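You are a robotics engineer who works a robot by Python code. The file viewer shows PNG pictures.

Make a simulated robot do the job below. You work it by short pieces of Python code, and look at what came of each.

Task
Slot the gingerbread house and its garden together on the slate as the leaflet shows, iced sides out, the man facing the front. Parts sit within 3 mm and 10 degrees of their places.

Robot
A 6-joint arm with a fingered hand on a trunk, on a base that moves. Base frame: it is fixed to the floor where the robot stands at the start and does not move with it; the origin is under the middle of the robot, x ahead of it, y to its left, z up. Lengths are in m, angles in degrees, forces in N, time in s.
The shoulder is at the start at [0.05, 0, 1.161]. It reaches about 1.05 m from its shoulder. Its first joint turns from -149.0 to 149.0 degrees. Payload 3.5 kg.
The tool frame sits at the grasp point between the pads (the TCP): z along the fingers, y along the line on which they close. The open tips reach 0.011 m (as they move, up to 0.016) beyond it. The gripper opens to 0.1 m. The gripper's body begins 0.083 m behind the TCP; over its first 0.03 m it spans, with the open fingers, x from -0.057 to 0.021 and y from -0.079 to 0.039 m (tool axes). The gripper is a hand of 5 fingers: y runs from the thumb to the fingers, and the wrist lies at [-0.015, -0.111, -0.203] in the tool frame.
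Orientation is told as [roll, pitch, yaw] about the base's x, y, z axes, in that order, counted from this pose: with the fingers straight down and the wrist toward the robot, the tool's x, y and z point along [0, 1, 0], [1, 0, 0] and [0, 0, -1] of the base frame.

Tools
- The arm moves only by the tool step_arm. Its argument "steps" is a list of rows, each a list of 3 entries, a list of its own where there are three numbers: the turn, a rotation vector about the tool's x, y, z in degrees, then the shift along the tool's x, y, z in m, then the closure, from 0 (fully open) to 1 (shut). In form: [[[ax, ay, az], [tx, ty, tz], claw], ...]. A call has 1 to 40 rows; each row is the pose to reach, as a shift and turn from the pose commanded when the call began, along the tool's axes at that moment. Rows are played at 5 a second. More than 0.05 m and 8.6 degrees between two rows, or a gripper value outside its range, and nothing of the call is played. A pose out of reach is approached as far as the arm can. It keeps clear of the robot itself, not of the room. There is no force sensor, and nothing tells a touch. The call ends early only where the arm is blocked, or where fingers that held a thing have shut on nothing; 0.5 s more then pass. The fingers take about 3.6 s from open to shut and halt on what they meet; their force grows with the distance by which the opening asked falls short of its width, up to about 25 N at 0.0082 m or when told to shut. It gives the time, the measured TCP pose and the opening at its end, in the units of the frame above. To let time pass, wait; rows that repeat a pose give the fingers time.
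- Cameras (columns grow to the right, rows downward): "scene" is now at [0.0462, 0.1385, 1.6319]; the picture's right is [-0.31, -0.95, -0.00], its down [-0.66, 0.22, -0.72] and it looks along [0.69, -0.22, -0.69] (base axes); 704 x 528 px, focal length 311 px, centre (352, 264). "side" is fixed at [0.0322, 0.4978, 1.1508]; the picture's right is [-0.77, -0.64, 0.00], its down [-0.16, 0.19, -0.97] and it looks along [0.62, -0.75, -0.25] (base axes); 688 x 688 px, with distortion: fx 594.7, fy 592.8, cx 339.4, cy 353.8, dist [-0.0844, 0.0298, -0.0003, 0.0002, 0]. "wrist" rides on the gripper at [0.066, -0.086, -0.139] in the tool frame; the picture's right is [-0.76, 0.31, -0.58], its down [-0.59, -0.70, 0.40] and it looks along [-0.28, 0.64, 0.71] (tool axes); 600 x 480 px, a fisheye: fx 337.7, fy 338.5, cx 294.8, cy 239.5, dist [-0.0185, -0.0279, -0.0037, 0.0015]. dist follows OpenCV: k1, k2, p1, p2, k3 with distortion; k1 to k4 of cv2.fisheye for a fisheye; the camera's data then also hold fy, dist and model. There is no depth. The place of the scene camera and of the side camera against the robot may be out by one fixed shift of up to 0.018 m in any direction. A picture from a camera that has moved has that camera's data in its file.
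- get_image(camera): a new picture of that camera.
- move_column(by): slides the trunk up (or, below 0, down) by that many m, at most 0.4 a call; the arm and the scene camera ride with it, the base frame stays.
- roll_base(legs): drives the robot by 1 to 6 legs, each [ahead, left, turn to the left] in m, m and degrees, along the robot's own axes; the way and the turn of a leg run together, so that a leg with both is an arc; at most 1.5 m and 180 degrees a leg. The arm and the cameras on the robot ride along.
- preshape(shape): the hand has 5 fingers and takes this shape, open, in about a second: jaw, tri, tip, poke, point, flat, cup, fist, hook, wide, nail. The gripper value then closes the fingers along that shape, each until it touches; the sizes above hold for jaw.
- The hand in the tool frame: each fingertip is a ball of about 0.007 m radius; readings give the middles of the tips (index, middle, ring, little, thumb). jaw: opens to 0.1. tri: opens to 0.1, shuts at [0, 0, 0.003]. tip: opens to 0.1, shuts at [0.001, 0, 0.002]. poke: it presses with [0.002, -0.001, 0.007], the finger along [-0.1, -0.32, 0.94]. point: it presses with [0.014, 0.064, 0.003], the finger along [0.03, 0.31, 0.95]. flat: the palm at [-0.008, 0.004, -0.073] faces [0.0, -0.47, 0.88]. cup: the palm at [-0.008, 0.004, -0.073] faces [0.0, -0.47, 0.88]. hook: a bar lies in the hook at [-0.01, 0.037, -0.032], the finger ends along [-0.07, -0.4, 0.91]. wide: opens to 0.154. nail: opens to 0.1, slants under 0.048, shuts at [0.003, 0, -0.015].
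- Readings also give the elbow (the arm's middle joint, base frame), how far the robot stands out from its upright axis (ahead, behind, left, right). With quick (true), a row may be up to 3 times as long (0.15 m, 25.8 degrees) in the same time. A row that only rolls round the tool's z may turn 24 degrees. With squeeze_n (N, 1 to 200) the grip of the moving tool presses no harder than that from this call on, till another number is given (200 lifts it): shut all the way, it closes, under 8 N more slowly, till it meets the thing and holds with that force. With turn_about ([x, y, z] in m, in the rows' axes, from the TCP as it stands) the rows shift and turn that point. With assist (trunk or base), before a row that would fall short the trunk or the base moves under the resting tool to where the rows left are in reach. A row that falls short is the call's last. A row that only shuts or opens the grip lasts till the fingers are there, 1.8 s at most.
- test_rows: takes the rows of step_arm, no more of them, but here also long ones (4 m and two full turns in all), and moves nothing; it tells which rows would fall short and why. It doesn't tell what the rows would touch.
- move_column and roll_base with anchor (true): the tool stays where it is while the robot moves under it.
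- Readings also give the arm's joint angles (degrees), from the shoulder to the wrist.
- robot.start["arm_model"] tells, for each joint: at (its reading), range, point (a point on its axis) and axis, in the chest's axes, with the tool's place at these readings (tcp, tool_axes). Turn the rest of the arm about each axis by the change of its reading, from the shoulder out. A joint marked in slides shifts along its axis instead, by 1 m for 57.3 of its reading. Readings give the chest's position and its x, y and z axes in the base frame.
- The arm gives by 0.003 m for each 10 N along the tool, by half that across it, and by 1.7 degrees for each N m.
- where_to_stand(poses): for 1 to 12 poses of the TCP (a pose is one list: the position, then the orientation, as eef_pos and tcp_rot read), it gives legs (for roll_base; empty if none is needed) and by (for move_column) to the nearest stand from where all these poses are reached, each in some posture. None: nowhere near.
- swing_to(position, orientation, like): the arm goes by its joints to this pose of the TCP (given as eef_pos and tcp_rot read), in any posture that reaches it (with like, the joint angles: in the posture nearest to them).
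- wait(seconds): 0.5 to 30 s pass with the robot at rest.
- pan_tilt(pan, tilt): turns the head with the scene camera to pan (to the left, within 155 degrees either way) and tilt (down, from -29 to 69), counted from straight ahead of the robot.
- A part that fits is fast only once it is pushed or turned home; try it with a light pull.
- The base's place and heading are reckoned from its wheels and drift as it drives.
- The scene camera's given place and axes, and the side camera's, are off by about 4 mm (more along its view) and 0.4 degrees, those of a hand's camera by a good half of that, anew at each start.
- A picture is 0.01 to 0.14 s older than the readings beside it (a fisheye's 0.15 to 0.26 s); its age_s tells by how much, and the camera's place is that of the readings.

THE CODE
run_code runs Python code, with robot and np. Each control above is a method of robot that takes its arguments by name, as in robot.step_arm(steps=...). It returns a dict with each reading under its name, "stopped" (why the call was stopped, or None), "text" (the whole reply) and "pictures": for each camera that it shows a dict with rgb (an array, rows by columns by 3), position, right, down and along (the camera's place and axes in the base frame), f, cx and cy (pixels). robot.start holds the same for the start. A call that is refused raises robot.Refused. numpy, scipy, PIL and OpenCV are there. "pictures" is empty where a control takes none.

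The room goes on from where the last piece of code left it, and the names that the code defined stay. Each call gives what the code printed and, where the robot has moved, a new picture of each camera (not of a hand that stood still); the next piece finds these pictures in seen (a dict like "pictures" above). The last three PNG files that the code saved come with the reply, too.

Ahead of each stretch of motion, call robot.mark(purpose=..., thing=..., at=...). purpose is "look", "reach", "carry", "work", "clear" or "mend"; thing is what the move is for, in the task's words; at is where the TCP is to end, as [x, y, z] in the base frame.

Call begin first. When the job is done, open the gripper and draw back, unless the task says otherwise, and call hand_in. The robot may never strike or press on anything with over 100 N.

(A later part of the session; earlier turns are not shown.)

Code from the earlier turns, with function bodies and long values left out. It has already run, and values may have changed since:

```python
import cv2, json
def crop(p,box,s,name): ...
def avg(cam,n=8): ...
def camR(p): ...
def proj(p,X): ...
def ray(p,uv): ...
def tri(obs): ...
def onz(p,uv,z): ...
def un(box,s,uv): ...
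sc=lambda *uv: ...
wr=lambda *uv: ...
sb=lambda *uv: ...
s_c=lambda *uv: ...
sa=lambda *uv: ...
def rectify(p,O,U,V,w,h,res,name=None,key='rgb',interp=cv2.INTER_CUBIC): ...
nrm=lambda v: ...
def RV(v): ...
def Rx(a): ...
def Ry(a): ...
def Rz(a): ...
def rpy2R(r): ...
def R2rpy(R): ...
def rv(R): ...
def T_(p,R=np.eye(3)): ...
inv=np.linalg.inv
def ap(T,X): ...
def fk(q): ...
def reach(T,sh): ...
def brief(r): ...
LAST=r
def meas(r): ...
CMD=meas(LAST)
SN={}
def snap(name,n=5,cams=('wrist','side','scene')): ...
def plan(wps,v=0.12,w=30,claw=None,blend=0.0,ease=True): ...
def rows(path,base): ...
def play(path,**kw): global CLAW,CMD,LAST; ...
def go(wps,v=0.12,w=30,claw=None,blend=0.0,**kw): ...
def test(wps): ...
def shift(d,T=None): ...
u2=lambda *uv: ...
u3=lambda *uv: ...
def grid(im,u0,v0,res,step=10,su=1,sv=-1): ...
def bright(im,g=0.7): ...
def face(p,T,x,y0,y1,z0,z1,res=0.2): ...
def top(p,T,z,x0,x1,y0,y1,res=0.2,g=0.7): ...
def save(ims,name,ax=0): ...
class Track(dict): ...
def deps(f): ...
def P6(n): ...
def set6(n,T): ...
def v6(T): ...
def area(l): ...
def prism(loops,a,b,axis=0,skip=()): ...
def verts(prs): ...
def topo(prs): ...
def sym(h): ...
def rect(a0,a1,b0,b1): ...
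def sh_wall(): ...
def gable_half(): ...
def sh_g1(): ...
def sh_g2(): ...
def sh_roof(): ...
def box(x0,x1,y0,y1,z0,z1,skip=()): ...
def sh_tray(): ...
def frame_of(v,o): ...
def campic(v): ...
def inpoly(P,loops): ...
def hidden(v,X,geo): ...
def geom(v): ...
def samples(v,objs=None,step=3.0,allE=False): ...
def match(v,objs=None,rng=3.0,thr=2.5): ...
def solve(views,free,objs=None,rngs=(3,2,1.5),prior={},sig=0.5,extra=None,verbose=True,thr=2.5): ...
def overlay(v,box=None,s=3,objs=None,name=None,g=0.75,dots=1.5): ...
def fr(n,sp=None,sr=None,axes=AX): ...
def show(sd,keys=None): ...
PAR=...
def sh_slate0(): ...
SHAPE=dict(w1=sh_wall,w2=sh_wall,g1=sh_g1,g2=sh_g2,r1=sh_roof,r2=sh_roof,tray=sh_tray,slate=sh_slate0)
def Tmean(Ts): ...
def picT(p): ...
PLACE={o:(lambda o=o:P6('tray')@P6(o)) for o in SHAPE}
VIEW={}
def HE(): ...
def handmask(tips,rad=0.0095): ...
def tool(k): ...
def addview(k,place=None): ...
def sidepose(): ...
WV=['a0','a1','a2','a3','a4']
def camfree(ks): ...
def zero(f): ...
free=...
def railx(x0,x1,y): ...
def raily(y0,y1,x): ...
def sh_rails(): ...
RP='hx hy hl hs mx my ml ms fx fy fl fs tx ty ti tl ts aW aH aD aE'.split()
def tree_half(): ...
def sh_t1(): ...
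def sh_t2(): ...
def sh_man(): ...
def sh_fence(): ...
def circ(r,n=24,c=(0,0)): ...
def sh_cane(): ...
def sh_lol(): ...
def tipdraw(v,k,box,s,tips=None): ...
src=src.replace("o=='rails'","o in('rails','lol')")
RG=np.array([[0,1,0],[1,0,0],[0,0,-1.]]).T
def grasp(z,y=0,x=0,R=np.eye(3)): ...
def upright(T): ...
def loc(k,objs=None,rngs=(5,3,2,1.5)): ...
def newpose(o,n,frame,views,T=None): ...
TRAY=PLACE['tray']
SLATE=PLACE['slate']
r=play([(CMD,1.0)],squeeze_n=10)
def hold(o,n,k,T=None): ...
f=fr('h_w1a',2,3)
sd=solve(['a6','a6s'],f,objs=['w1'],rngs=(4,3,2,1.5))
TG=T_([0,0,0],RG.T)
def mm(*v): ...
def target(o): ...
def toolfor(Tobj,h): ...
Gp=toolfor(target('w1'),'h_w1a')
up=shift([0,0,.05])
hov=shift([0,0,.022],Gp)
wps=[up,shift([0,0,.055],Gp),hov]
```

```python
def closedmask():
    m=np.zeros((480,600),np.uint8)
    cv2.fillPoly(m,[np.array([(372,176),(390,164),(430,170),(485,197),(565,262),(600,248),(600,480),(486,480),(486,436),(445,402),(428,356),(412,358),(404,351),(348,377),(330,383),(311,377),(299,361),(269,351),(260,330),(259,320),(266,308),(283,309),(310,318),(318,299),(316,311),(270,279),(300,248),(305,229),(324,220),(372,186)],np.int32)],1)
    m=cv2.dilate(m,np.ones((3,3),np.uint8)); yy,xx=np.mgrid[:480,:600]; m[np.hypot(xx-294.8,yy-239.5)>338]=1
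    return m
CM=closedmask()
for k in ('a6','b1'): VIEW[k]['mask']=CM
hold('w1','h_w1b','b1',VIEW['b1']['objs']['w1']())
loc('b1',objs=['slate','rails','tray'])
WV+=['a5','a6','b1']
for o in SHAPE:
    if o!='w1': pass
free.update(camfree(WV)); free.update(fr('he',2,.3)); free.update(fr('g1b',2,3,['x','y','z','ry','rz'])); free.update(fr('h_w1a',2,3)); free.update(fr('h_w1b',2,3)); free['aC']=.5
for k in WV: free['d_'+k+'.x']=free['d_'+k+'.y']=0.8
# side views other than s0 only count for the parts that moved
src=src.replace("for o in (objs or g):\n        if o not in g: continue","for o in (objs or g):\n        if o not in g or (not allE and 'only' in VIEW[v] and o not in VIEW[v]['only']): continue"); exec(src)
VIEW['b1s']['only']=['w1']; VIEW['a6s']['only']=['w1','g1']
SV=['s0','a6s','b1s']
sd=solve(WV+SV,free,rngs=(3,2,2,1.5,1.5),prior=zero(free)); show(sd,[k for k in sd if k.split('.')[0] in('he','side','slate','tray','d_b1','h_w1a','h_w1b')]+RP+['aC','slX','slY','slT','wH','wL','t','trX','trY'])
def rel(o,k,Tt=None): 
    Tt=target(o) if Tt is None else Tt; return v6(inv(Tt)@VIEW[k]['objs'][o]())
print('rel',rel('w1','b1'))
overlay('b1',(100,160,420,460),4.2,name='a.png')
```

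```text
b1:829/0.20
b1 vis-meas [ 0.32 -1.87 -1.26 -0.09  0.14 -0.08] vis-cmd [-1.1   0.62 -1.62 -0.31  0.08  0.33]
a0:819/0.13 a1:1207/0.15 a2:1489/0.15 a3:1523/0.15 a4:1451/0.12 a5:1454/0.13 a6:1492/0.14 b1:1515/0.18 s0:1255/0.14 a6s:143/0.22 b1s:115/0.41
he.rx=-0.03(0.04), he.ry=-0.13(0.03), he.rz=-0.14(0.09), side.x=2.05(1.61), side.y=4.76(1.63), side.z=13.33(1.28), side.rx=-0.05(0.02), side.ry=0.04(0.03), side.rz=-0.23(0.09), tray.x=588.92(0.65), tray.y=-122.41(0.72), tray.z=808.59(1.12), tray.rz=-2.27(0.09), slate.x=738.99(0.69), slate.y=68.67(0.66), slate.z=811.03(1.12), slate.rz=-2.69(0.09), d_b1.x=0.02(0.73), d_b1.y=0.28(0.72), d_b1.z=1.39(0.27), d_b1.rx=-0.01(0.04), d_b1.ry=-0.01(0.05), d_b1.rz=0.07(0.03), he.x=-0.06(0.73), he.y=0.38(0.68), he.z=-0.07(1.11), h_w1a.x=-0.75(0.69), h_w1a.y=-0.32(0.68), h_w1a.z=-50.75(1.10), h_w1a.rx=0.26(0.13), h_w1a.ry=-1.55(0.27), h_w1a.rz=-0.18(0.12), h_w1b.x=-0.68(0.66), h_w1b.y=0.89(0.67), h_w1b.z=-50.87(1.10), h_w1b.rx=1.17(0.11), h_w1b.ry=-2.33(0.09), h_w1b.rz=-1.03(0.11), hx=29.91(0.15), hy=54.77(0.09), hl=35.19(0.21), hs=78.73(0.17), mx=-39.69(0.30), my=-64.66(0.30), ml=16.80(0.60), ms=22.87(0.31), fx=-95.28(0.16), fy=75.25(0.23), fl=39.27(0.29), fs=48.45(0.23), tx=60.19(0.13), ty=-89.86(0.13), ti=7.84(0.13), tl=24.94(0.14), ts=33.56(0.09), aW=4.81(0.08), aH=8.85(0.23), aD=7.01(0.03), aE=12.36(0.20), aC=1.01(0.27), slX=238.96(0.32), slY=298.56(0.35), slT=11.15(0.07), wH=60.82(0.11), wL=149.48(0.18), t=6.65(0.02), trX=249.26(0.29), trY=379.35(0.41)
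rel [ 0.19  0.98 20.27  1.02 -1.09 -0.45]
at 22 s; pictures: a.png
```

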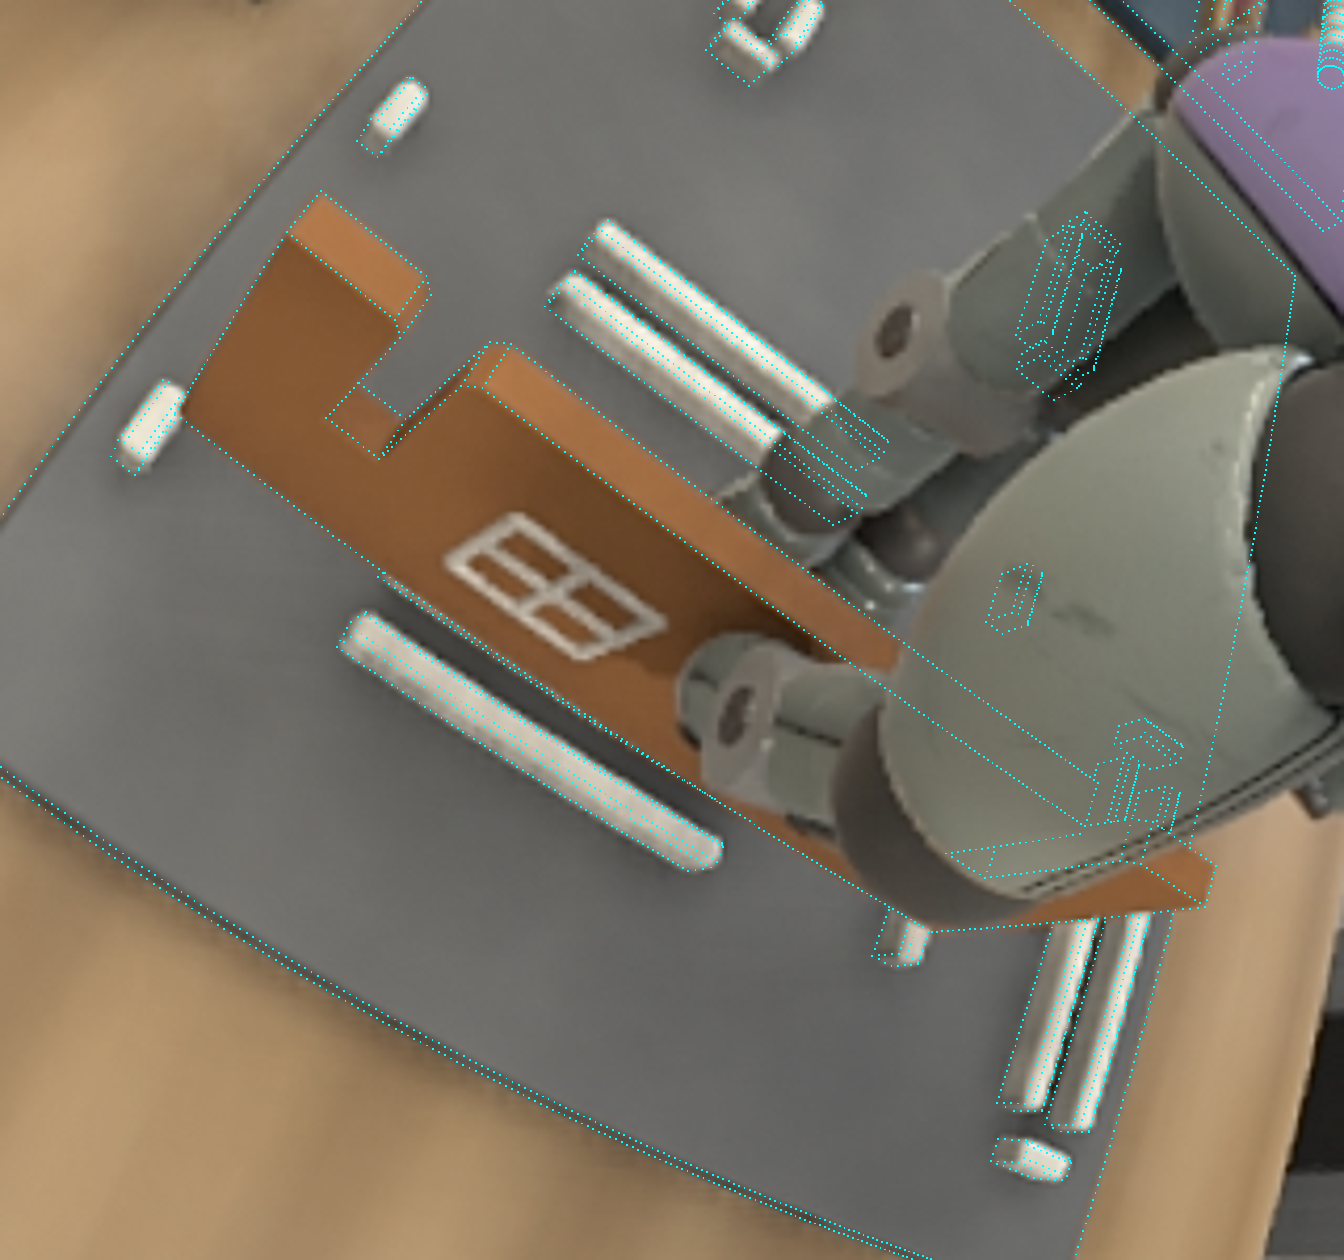

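```python
def corr(o,k,Tdes): return Tdes@inv(VIEW[k]['objs'][o]())@SN[k]['cmd']
HELD={}
def look_held(o,k,side=True,rngs=(4,3,2,1.5,1.5),static=None,sp=2,sr=2,Tt=None):
    snap(k); addview(k); VIEW[k]['mask']=CM; n='h_'+k; set6(n,P6(HELD[o])); hold(o,n,k); HELD[o]=n; VIEW[k+'s']['only']=[o]; VIEW[k+'s']['mask']=sidemask(k)
    loc(k,objs=static or ['slate','rails','tray'])
    sd=solve([k]+([k+'s'] if side else []),fr(n,sp,sr),objs=[o],rngs=rngs); show(sd)
    try: print('rel',rel(o,k,Tt))
    except KeyError: pass
def sidemask(k): return None
HELD['w1']='h_w1b'
go(corr('w1','b1',shift([0,0,.0105],target('w1'))),v=.03)
look_held('w1','b2')
```

```text
t 22.5 pos [0.7733, 0.1566, 0.8755] rot [-1.2, 2.5, -92.2] err mm [-1.1  0.6  1.9] deg [-0.11  0.03 -0.19] gap 0.0003 q [-22.2, 79.5, 0.0, 12.1, -30.7, -95.4, 115.5] chest 1.2087 stopped None
b2:832/0.17
b2 vis-meas [-0.61 -0.87 -0.12 -0.38 -0.03  0.02] vis-cmd [-1.66 -0.29  1.78 -0.49 -0.   -0.17]
b2:214/0.14 b2s:115/0.61
h_b2.x=-0.90(0.07), h_b2.y=1.05(0.10), h_b2.z=-50.85(0.15), h_b2.rx=1.31(0.10), h_b2.ry=-2.22(0.07), h_b2.rz=-1.05(0.06)
rel [ 1.52 -0.34 13.56  0.12 -0.11 -0.49]
at 23 s; pictures: scene, wrist, side
```

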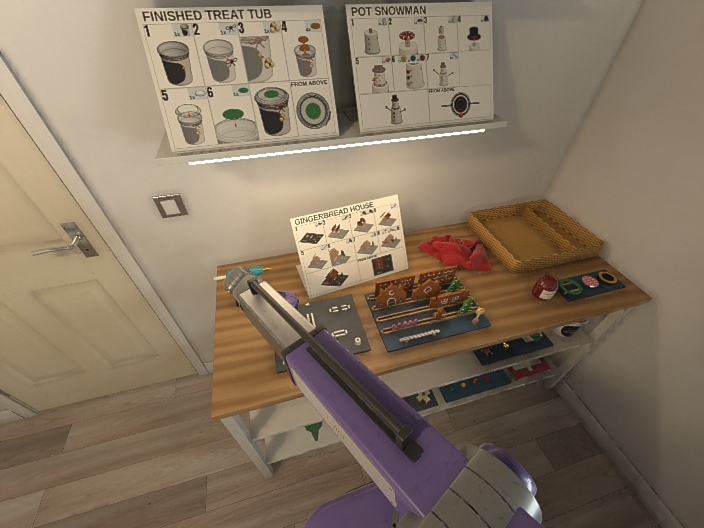

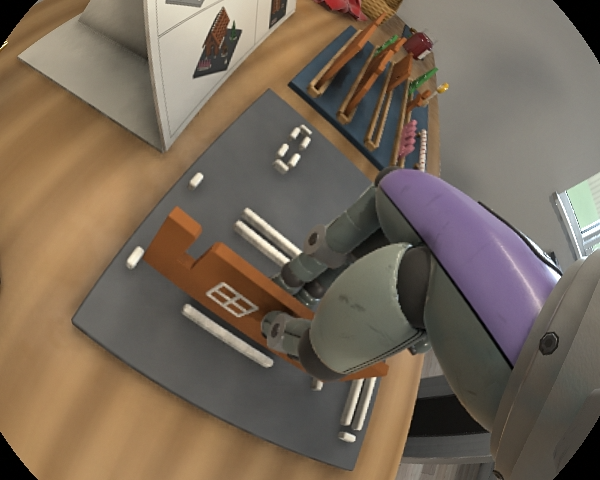

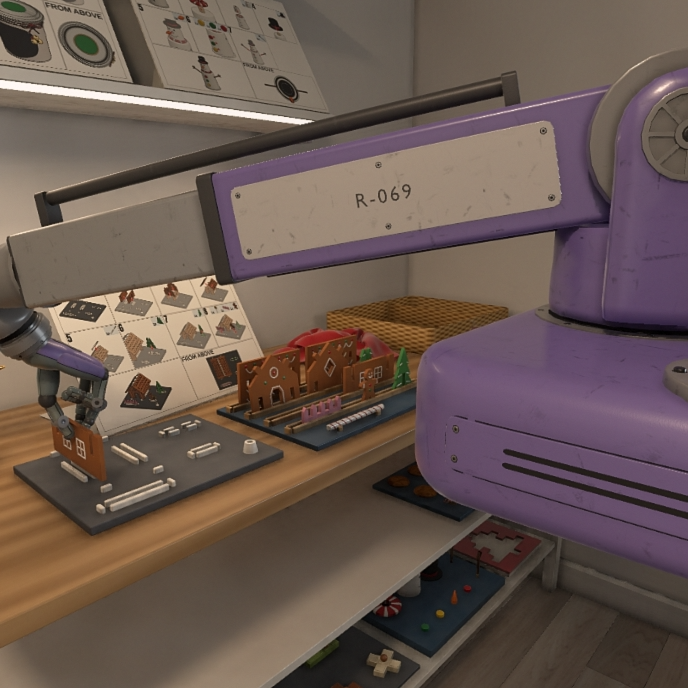

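```python
def bias(ks,w=None):
    w=np.ones(len(ks)) if w is None else np.array(w,float); w=w/w.sum()
    dp=sum(a*(tool(k)[:3,3]-SN[k]['cmd'][:3,3]) for a,k in zip(w,ks)); dr=sum(a*rv(tool(k)[:3,:3]@SN[k]['cmd'][:3,:3].T) for a,k in zip(w,ks)); return dp,dr
def unb(T,b): return T_(T[:3,3]-b[0],RV(-b[1])@T[:3,:3])
def aim(o,Tobj,b): return unb(toolfor(Tobj,HELD[o]),b)
def up_(T,z): return shift([0,0,z/1000],T)
b=bias(['b1','b2'],[1,2.5]); b[0][2]=0
go([aim('w1',up_(target('w1'),9.5),b),aim('w1',up_(target('w1'),3),b)],v=[.008,.015])
look_held('w1','b3',side=False)
```

```text
t 24.0 pos [0.7734, 0.1575, 0.8667] rot [-1.2, 2.5, -91.7] err mm [-1.3  0.5  1.9] deg [-0.17 -0.09 -0.04] gap 0.0001 q [-22.4, 78.8, 0.0, 12.2, -30.8, -94.6, 115.5] chest 1.2087 stopped None
b3:844/0.16
b3 vis-meas [-0.16 -1.07 -1.82 -0.07  0.1   0.05] vis-cmd [-1.48 -0.55  0.06 -0.24  0.01  0.01]
b3:210/0.17
h_b3.x=-0.81(0.10), h_b3.y=1.07(0.13), h_b3.z=-50.92(0.22), h_b3.rx=0.92(0.13), h_b3.ry=-2.21(0.08), h_b3.rz=-2.05(0.08)
rel [ 0.61  0.04  2.99 -0.46  0.17 -0.96]
at 24 s; pictures: scene, wrist, side
```

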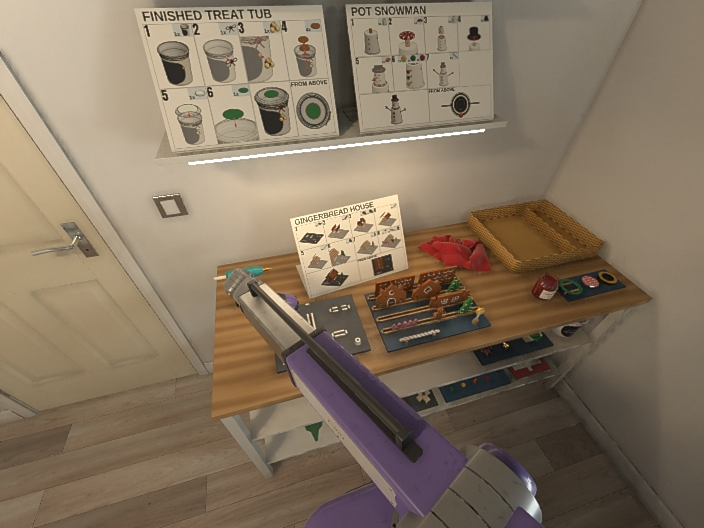

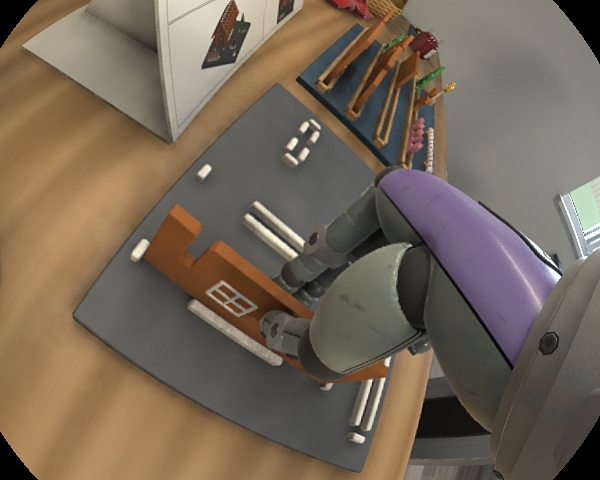

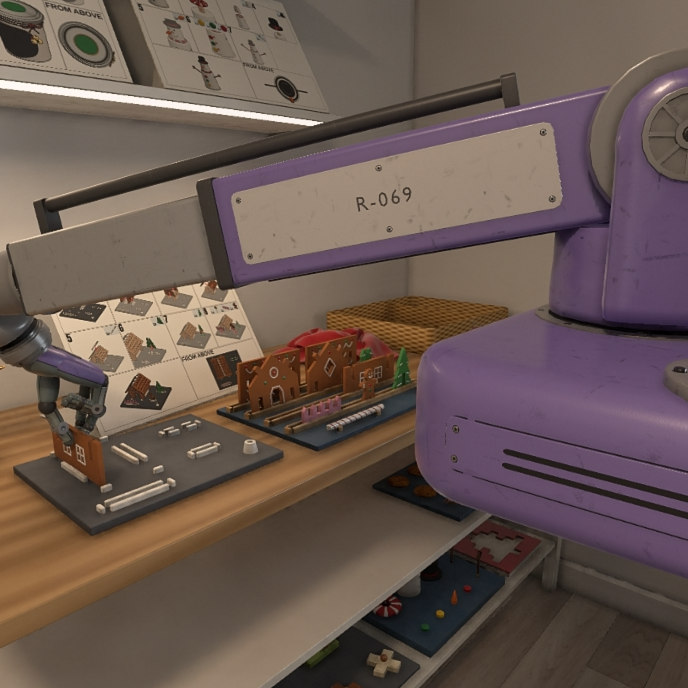

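```python
D=T_(CMD[:3,3])@T_(mm(0,.4,-3.3),Rz(.6))@T_(-CMD[:3,3])
go(D@CMD,v=.01)
look_held('w1','b4',side=False); print(LAST['fingertips'])
e=rel('w1','b4')
if abs(e[2])<1.3:
    robot.mark(purpose='clear',thing='side wall',at=(CMD[:3,3]+[0,0,.04]).tolist())
    play([(CMD,0.81)]); print(LAST['fingertips'])
    snap('b5'); newpose('w1','p_w1',SLATE,[],target('w1')); addview('b5'); loc('b5',objs=['slate','rails','tray'])
    sd=solve(['b5'],fr('p_w1',2,2,['x','y','ry','rz']),objs=['w1'],rngs=(4,3,2,1.5)); print(rel('w1','b5'))
    overlay('b5',(100,160,420,460),4,name='a.png')
```

```text
t 24.9 pos [0.7731, 0.159, 0.8617] rot [-1.4, 2.4, -91.0] err mm [-1.6  1.6  0.2] deg [-0.27  0.11  0.07] gap 0.0 q [-22.4, 78.5, 0.0, 12.3, -30.9, -94.3, 115.2] chest 1.2087 stopped None
b4:845/0.16
b4 vis-meas [-0.26 -1.99  0.74 -0.06 -0.   -0.15] vis-cmd [-1.87 -0.37  0.92 -0.32  0.11 -0.09]
b4:196/0.17
h_b4.x=-0.19(0.11), h_b4.y=1.44(0.13), h_b4.z=-51.10(0.23), h_b4.rx=0.95(0.14), h_b4.ry=-2.90(0.09), h_b4.rz=-2.67(0.08)
rel [ 0.73 -0.11  0.34 -0.55 -0.62 -1.06]
[[0.0091, 0.0056, 0.0021], [-0.006, 0.0046, 0.0029], [-0.0227, -0.0192, -0.0558], [-0.0317, -0.0165, -0.0622], [0.0013, -0.0109, 0.0033]]
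t 26.5 pos [0.7735, 0.159, 0.8618] rot [-1.2, 2.5, -91.1] err mm [-1.2  1.6  0.3] deg [-0.17 -0.09 -0.04] gap 0.0197 q [-22.4, 78.5, 0.0, 12.3, -30.9, -94.2, 115.2] chest 1.2087 stopped None
[[0.0082, 0.016, 0.0039], [-0.009, 0.0169, 0.0036], [-0.023, -0.017, -0.0419], [-0.033, -0.0153, -0.0508], [-0.0001, -0.017, 0.0025]]
b5:788/0.16
b5 vis-meas [ 0.51 -1.41 -0.23 -0.12  0.14 -0.05] vis-cmd [-0.71  0.21  0.05 -0.29  0.05 -0.09]
b5:160/0.16
[ 0.5   0.58  0.   -0.   -0.74 -0.8 ]
at 27 s; pictures: scene, wrist, side, a.png
```

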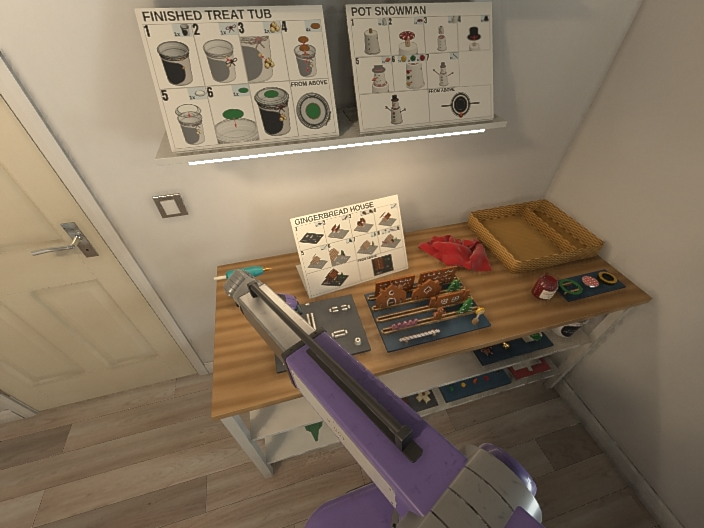

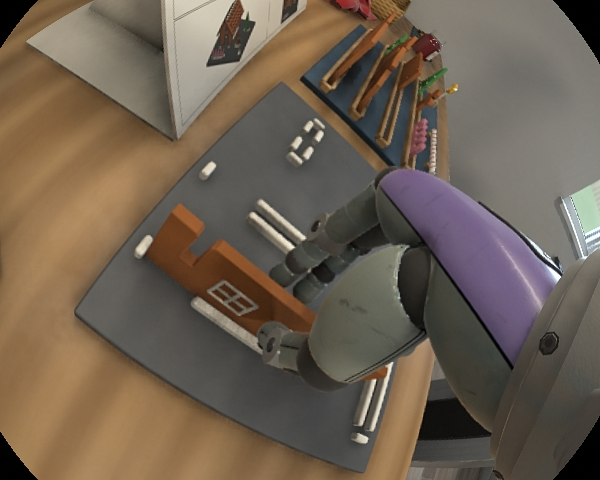

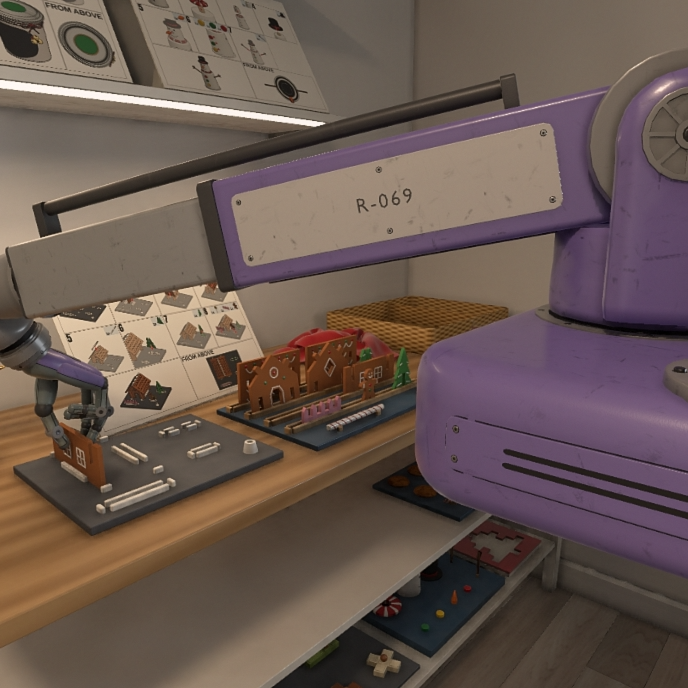

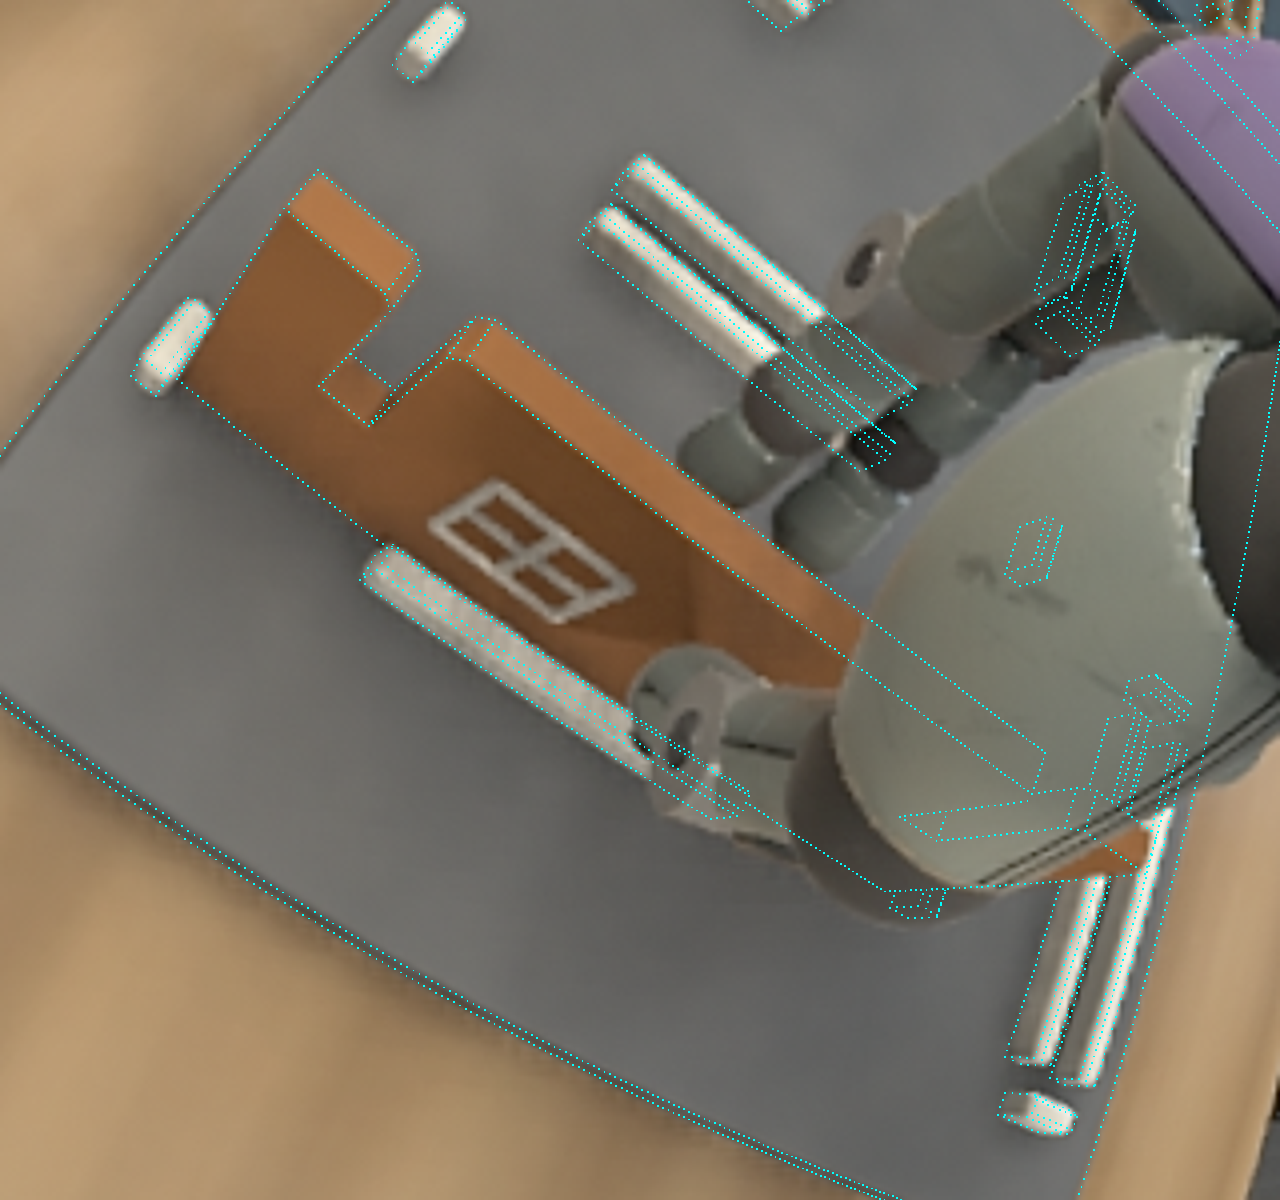

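```python
G=upright(PLACE['w2']())@grasp(51,x=2.0)
robot.mark(purpose='reach',thing='second side wall',at=G[:3,3].tolist())
go([shift([0,0,.07]),shift([-.012,.09,.08],G),shift([-.004,0,.055],G),G],v=[.09,.17,.14,.06],w=45,blend=.25)
snap('c1'); addview('c1'); loc('c1',objs=['tray','r1','r2','w2','man','t2','fence','cane'])
print(ap(inv(PLACE['w2']())@tool('c1'),SN['c1']['tips'])*1000)
overlay('c1',(0,50,450,480),3,name='a.png')
```

```text
t 33.0 pos [0.7004, -0.4011, 0.86] rot [-0.1, 0.2, -2.3] err mm [1.  0.2 0.4] deg [-0.09  0.2   0.02] gap 0.0196 q [42.4, 76.7, 0.0, 8.5, 29.8, -50.9, -53.8] chest 1.2093 stopped None
c1:770/0.19
c1 vis-meas [-0.87 -0.72  0.91  0.11 -0.03  0.06] vis-cmd [ 0.11 -0.47  1.32  0.02  0.17  0.08]
[[ 18.0121   7.7526  48.4122]
 [ 18.9359  -9.4462  48.7077]
 [-14.8983 -23.7015  92.6405]
 [-13.7762 -33.6017 100.8373]
 [-14.975   -0.5927  49.8453]]
at 33 s; pictures: scene, wrist, side, a.png
```

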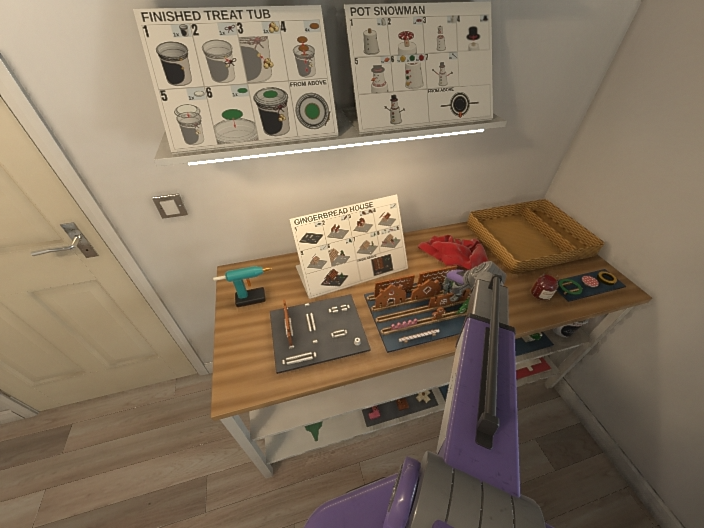

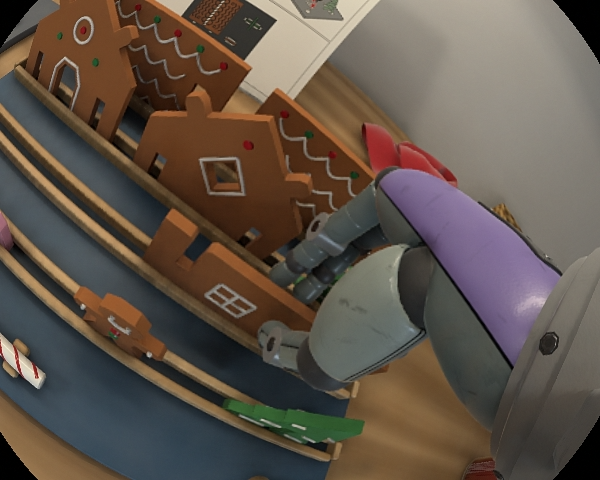

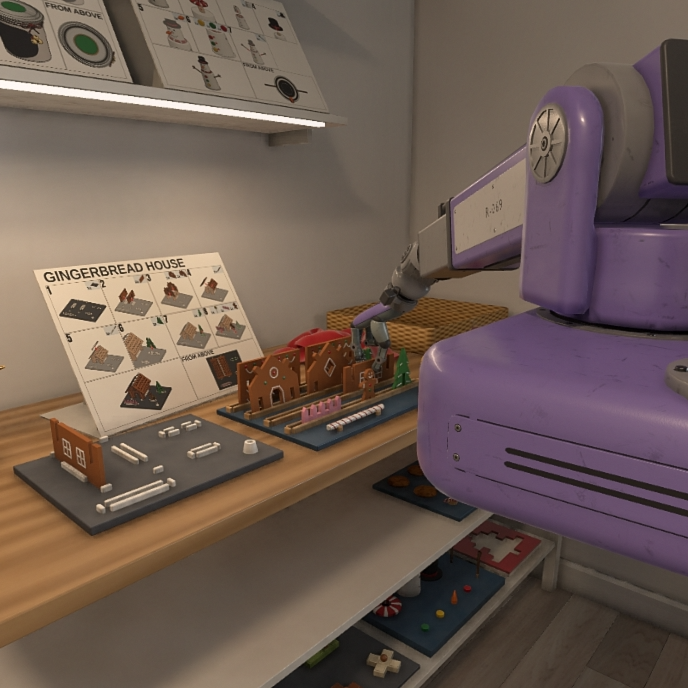

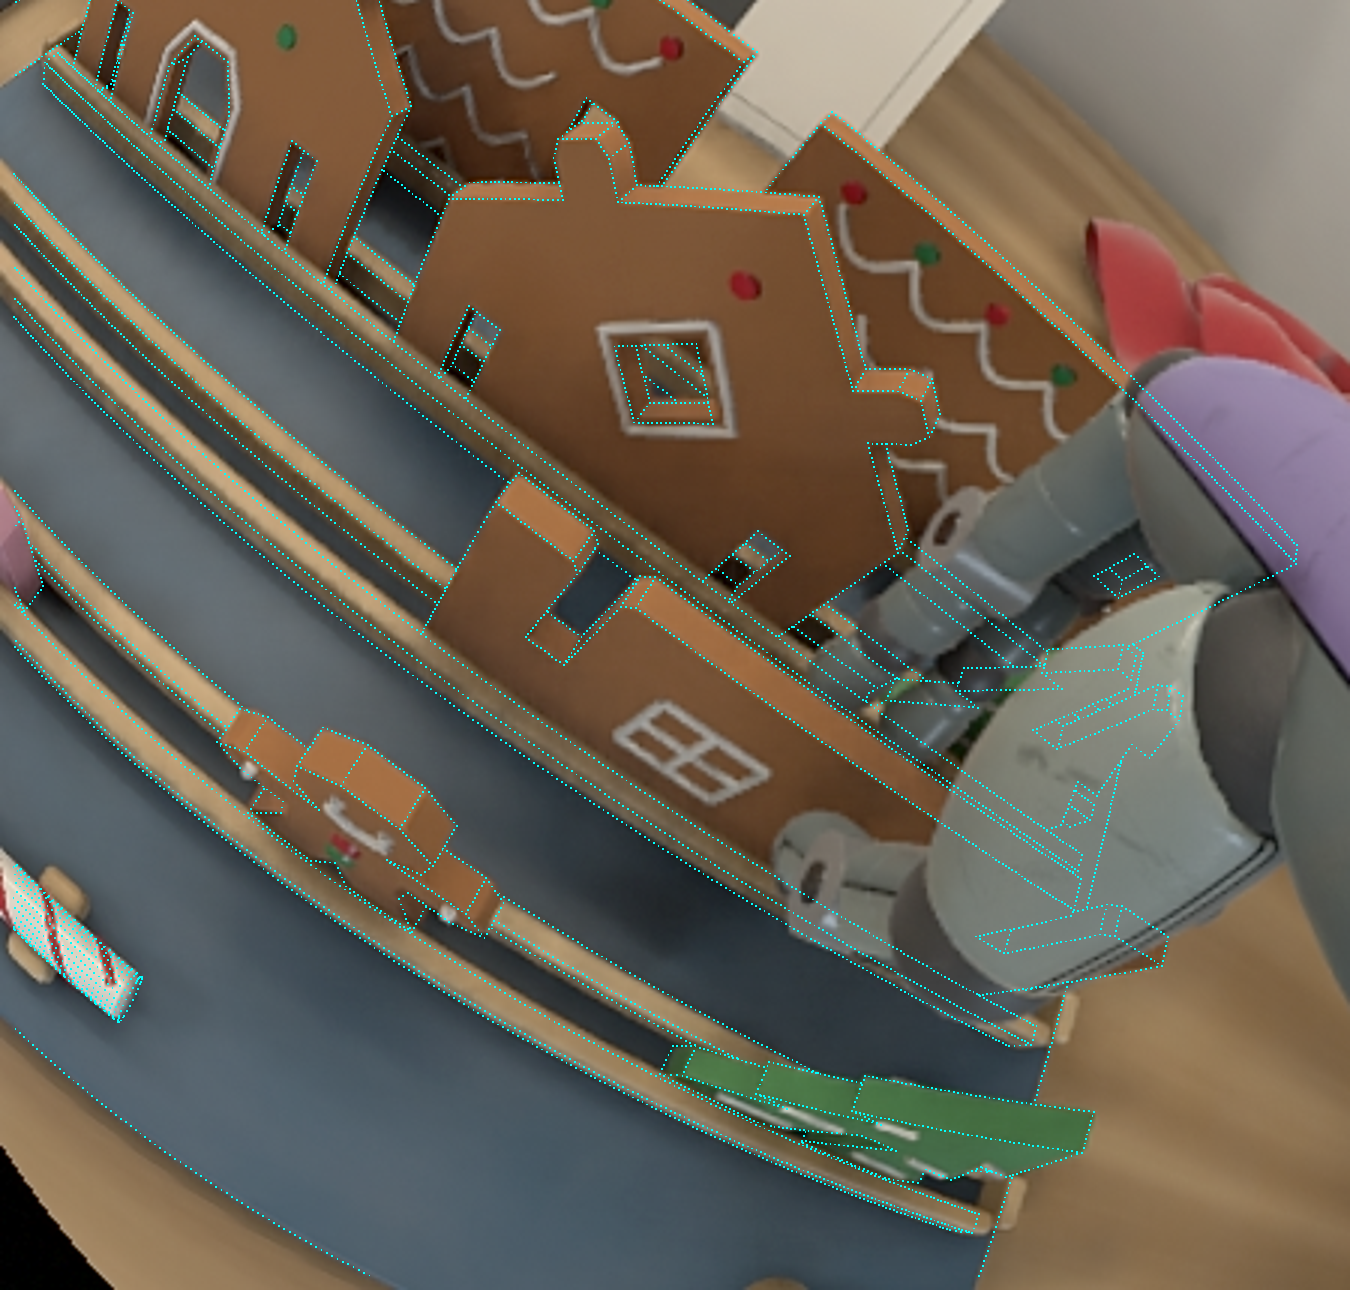

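```python
def close_on(o,k,N,static):
    r=play([(CMD,1.0)],squeeze_n=N); print(r['fingertips'])
    snap(k); addview(k); VIEW[k]['mask']=CM; loc(k,objs=static); n='h_'+k; hold(o,n,k,PLACE[o]()); HELD[o]=n; VIEW[k+'s']['only']=[o]
    sd=solve([k],fr(n,1.5,2),objs=[o],rngs=(5,4,3,2,1.5)); show(sd); print('moved',v6(inv(PLACE[o]())@VIEW[k]['objs'][o]()))
close_on('w2','c2',6,['tray','r1','r2','g2','man','t2','fence','cane'])
if LAST['finger_gap']<0.007:
    b=(mm(-1,0,0),np.zeros(3))
    Gp=aim('w2',target('w2'),b)
    robot.mark(purpose='carry',thing='second side wall',at=Gp[:3,3].tolist())
    wps=[shift([0,0,.02]),shift([-.005,.015,.085]),T_([.70,-.27,.975],Rz(15)@CMD[:3,:3]),T_([.745,-.07,.96],Rz(65)@CMD[:3,:3]),up_(Gp,55),up_(Gp,15)]
    test(wps)
    go(wps,v=[.05,.1,.16,.17,.14,.05],w=40,blend=.25)
    look_held('w2','c3'); print(LAST['fingertips'])
    overlay('c3',(0,0,600,480),2.3,name='a.png'); overlay('c3s',(0,330,300,540),4.5,name='b.png',objs=['w1','w2'])
```

```text
t 35.5 pos [0.7004, -0.4011, 0.86] rot [-0.1, 0.2, -2.2] err mm [1.  0.2 0.4] deg [-0.09  0.2   0.12] gap 0.0037 q [42.4, 76.7, 0.0, 8.5, 29.8, -50.9, -53.8] chest 1.2093 stopped None
[[0.0078, 0.0089, 0.0017], [-0.0087, 0.0075, 0.0039], [-0.0226, -0.0177, -0.0471], [-0.0315, -0.0178, -0.0563], [-0.0003, -0.0107, 0.0026]]
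c2:908/0.21
c2 vis-meas [-0.08  0.1   0.01  0.09 -0.02 -0.03] vis-cmd [ 0.9   0.35  0.42 -0.    0.18  0.09]
c2:158/0.19
h_c2.x=-2.89(0.23), h_c2.y=-0.10(0.14), h_c2.z=-50.90(0.27), h_c2.rx=0.31(0.15), h_c2.ry=2.02(0.24), h_c2.rz=-0.17(0.11)
moved [-0.17  0.27  0.53  0.3   2.09 -0.08]
every row is in reach
fingertips at the last pose, as now bent (base frame): [[0.762, 0.094, 0.876], [0.779, 0.094, 0.874], [0.791, 0.065, 0.924], [0.799, 0.065, 0.933], [0.769, 0.076, 0.874]]
t 42.2 pos [0.7684, 0.0853, 0.8773] rot [-0.4, -1.9, 87.4] err mm [-1.9  0.2  0.3] deg [-0.12 -0.08 -0.09] gap 0.0038 q [3.1, 78.3, 0.0, 10.1, 39.6, -81.0, -98.0] chest 1.2098 stopped None
c3:552/0.18
c3 vis-meas [ 0.23  0.27 -1.38  0.1   0.07  0.03] vis-cmd [-1.69  0.52 -1.08 -0.02 -0.01 -0.07]
c3:224/0.16 c3s:110/0.44
h_c3.x=-2.55(0.06), h_c3.y=-0.47(0.09), h_c3.z=-50.66(0.12), h_c3.rx=0.51(0.10), h_c3.ry=1.35(0.07), h_c3.rz=-0.36(0.06)
rel [ 0.8   0.34 14.17  0.2  -0.65 -0.25]
[[0.0078, 0.0089, 0.0017], [-0.0087, 0.0075, 0.0039], [-0.023, -0.0181, -0.0548], [-0.0321, -0.0172, -0.0628], [-0.002, -0.0104, 0.0029]]
at 42 s; pictures: scene, wrist, side, a.png, b.png
```

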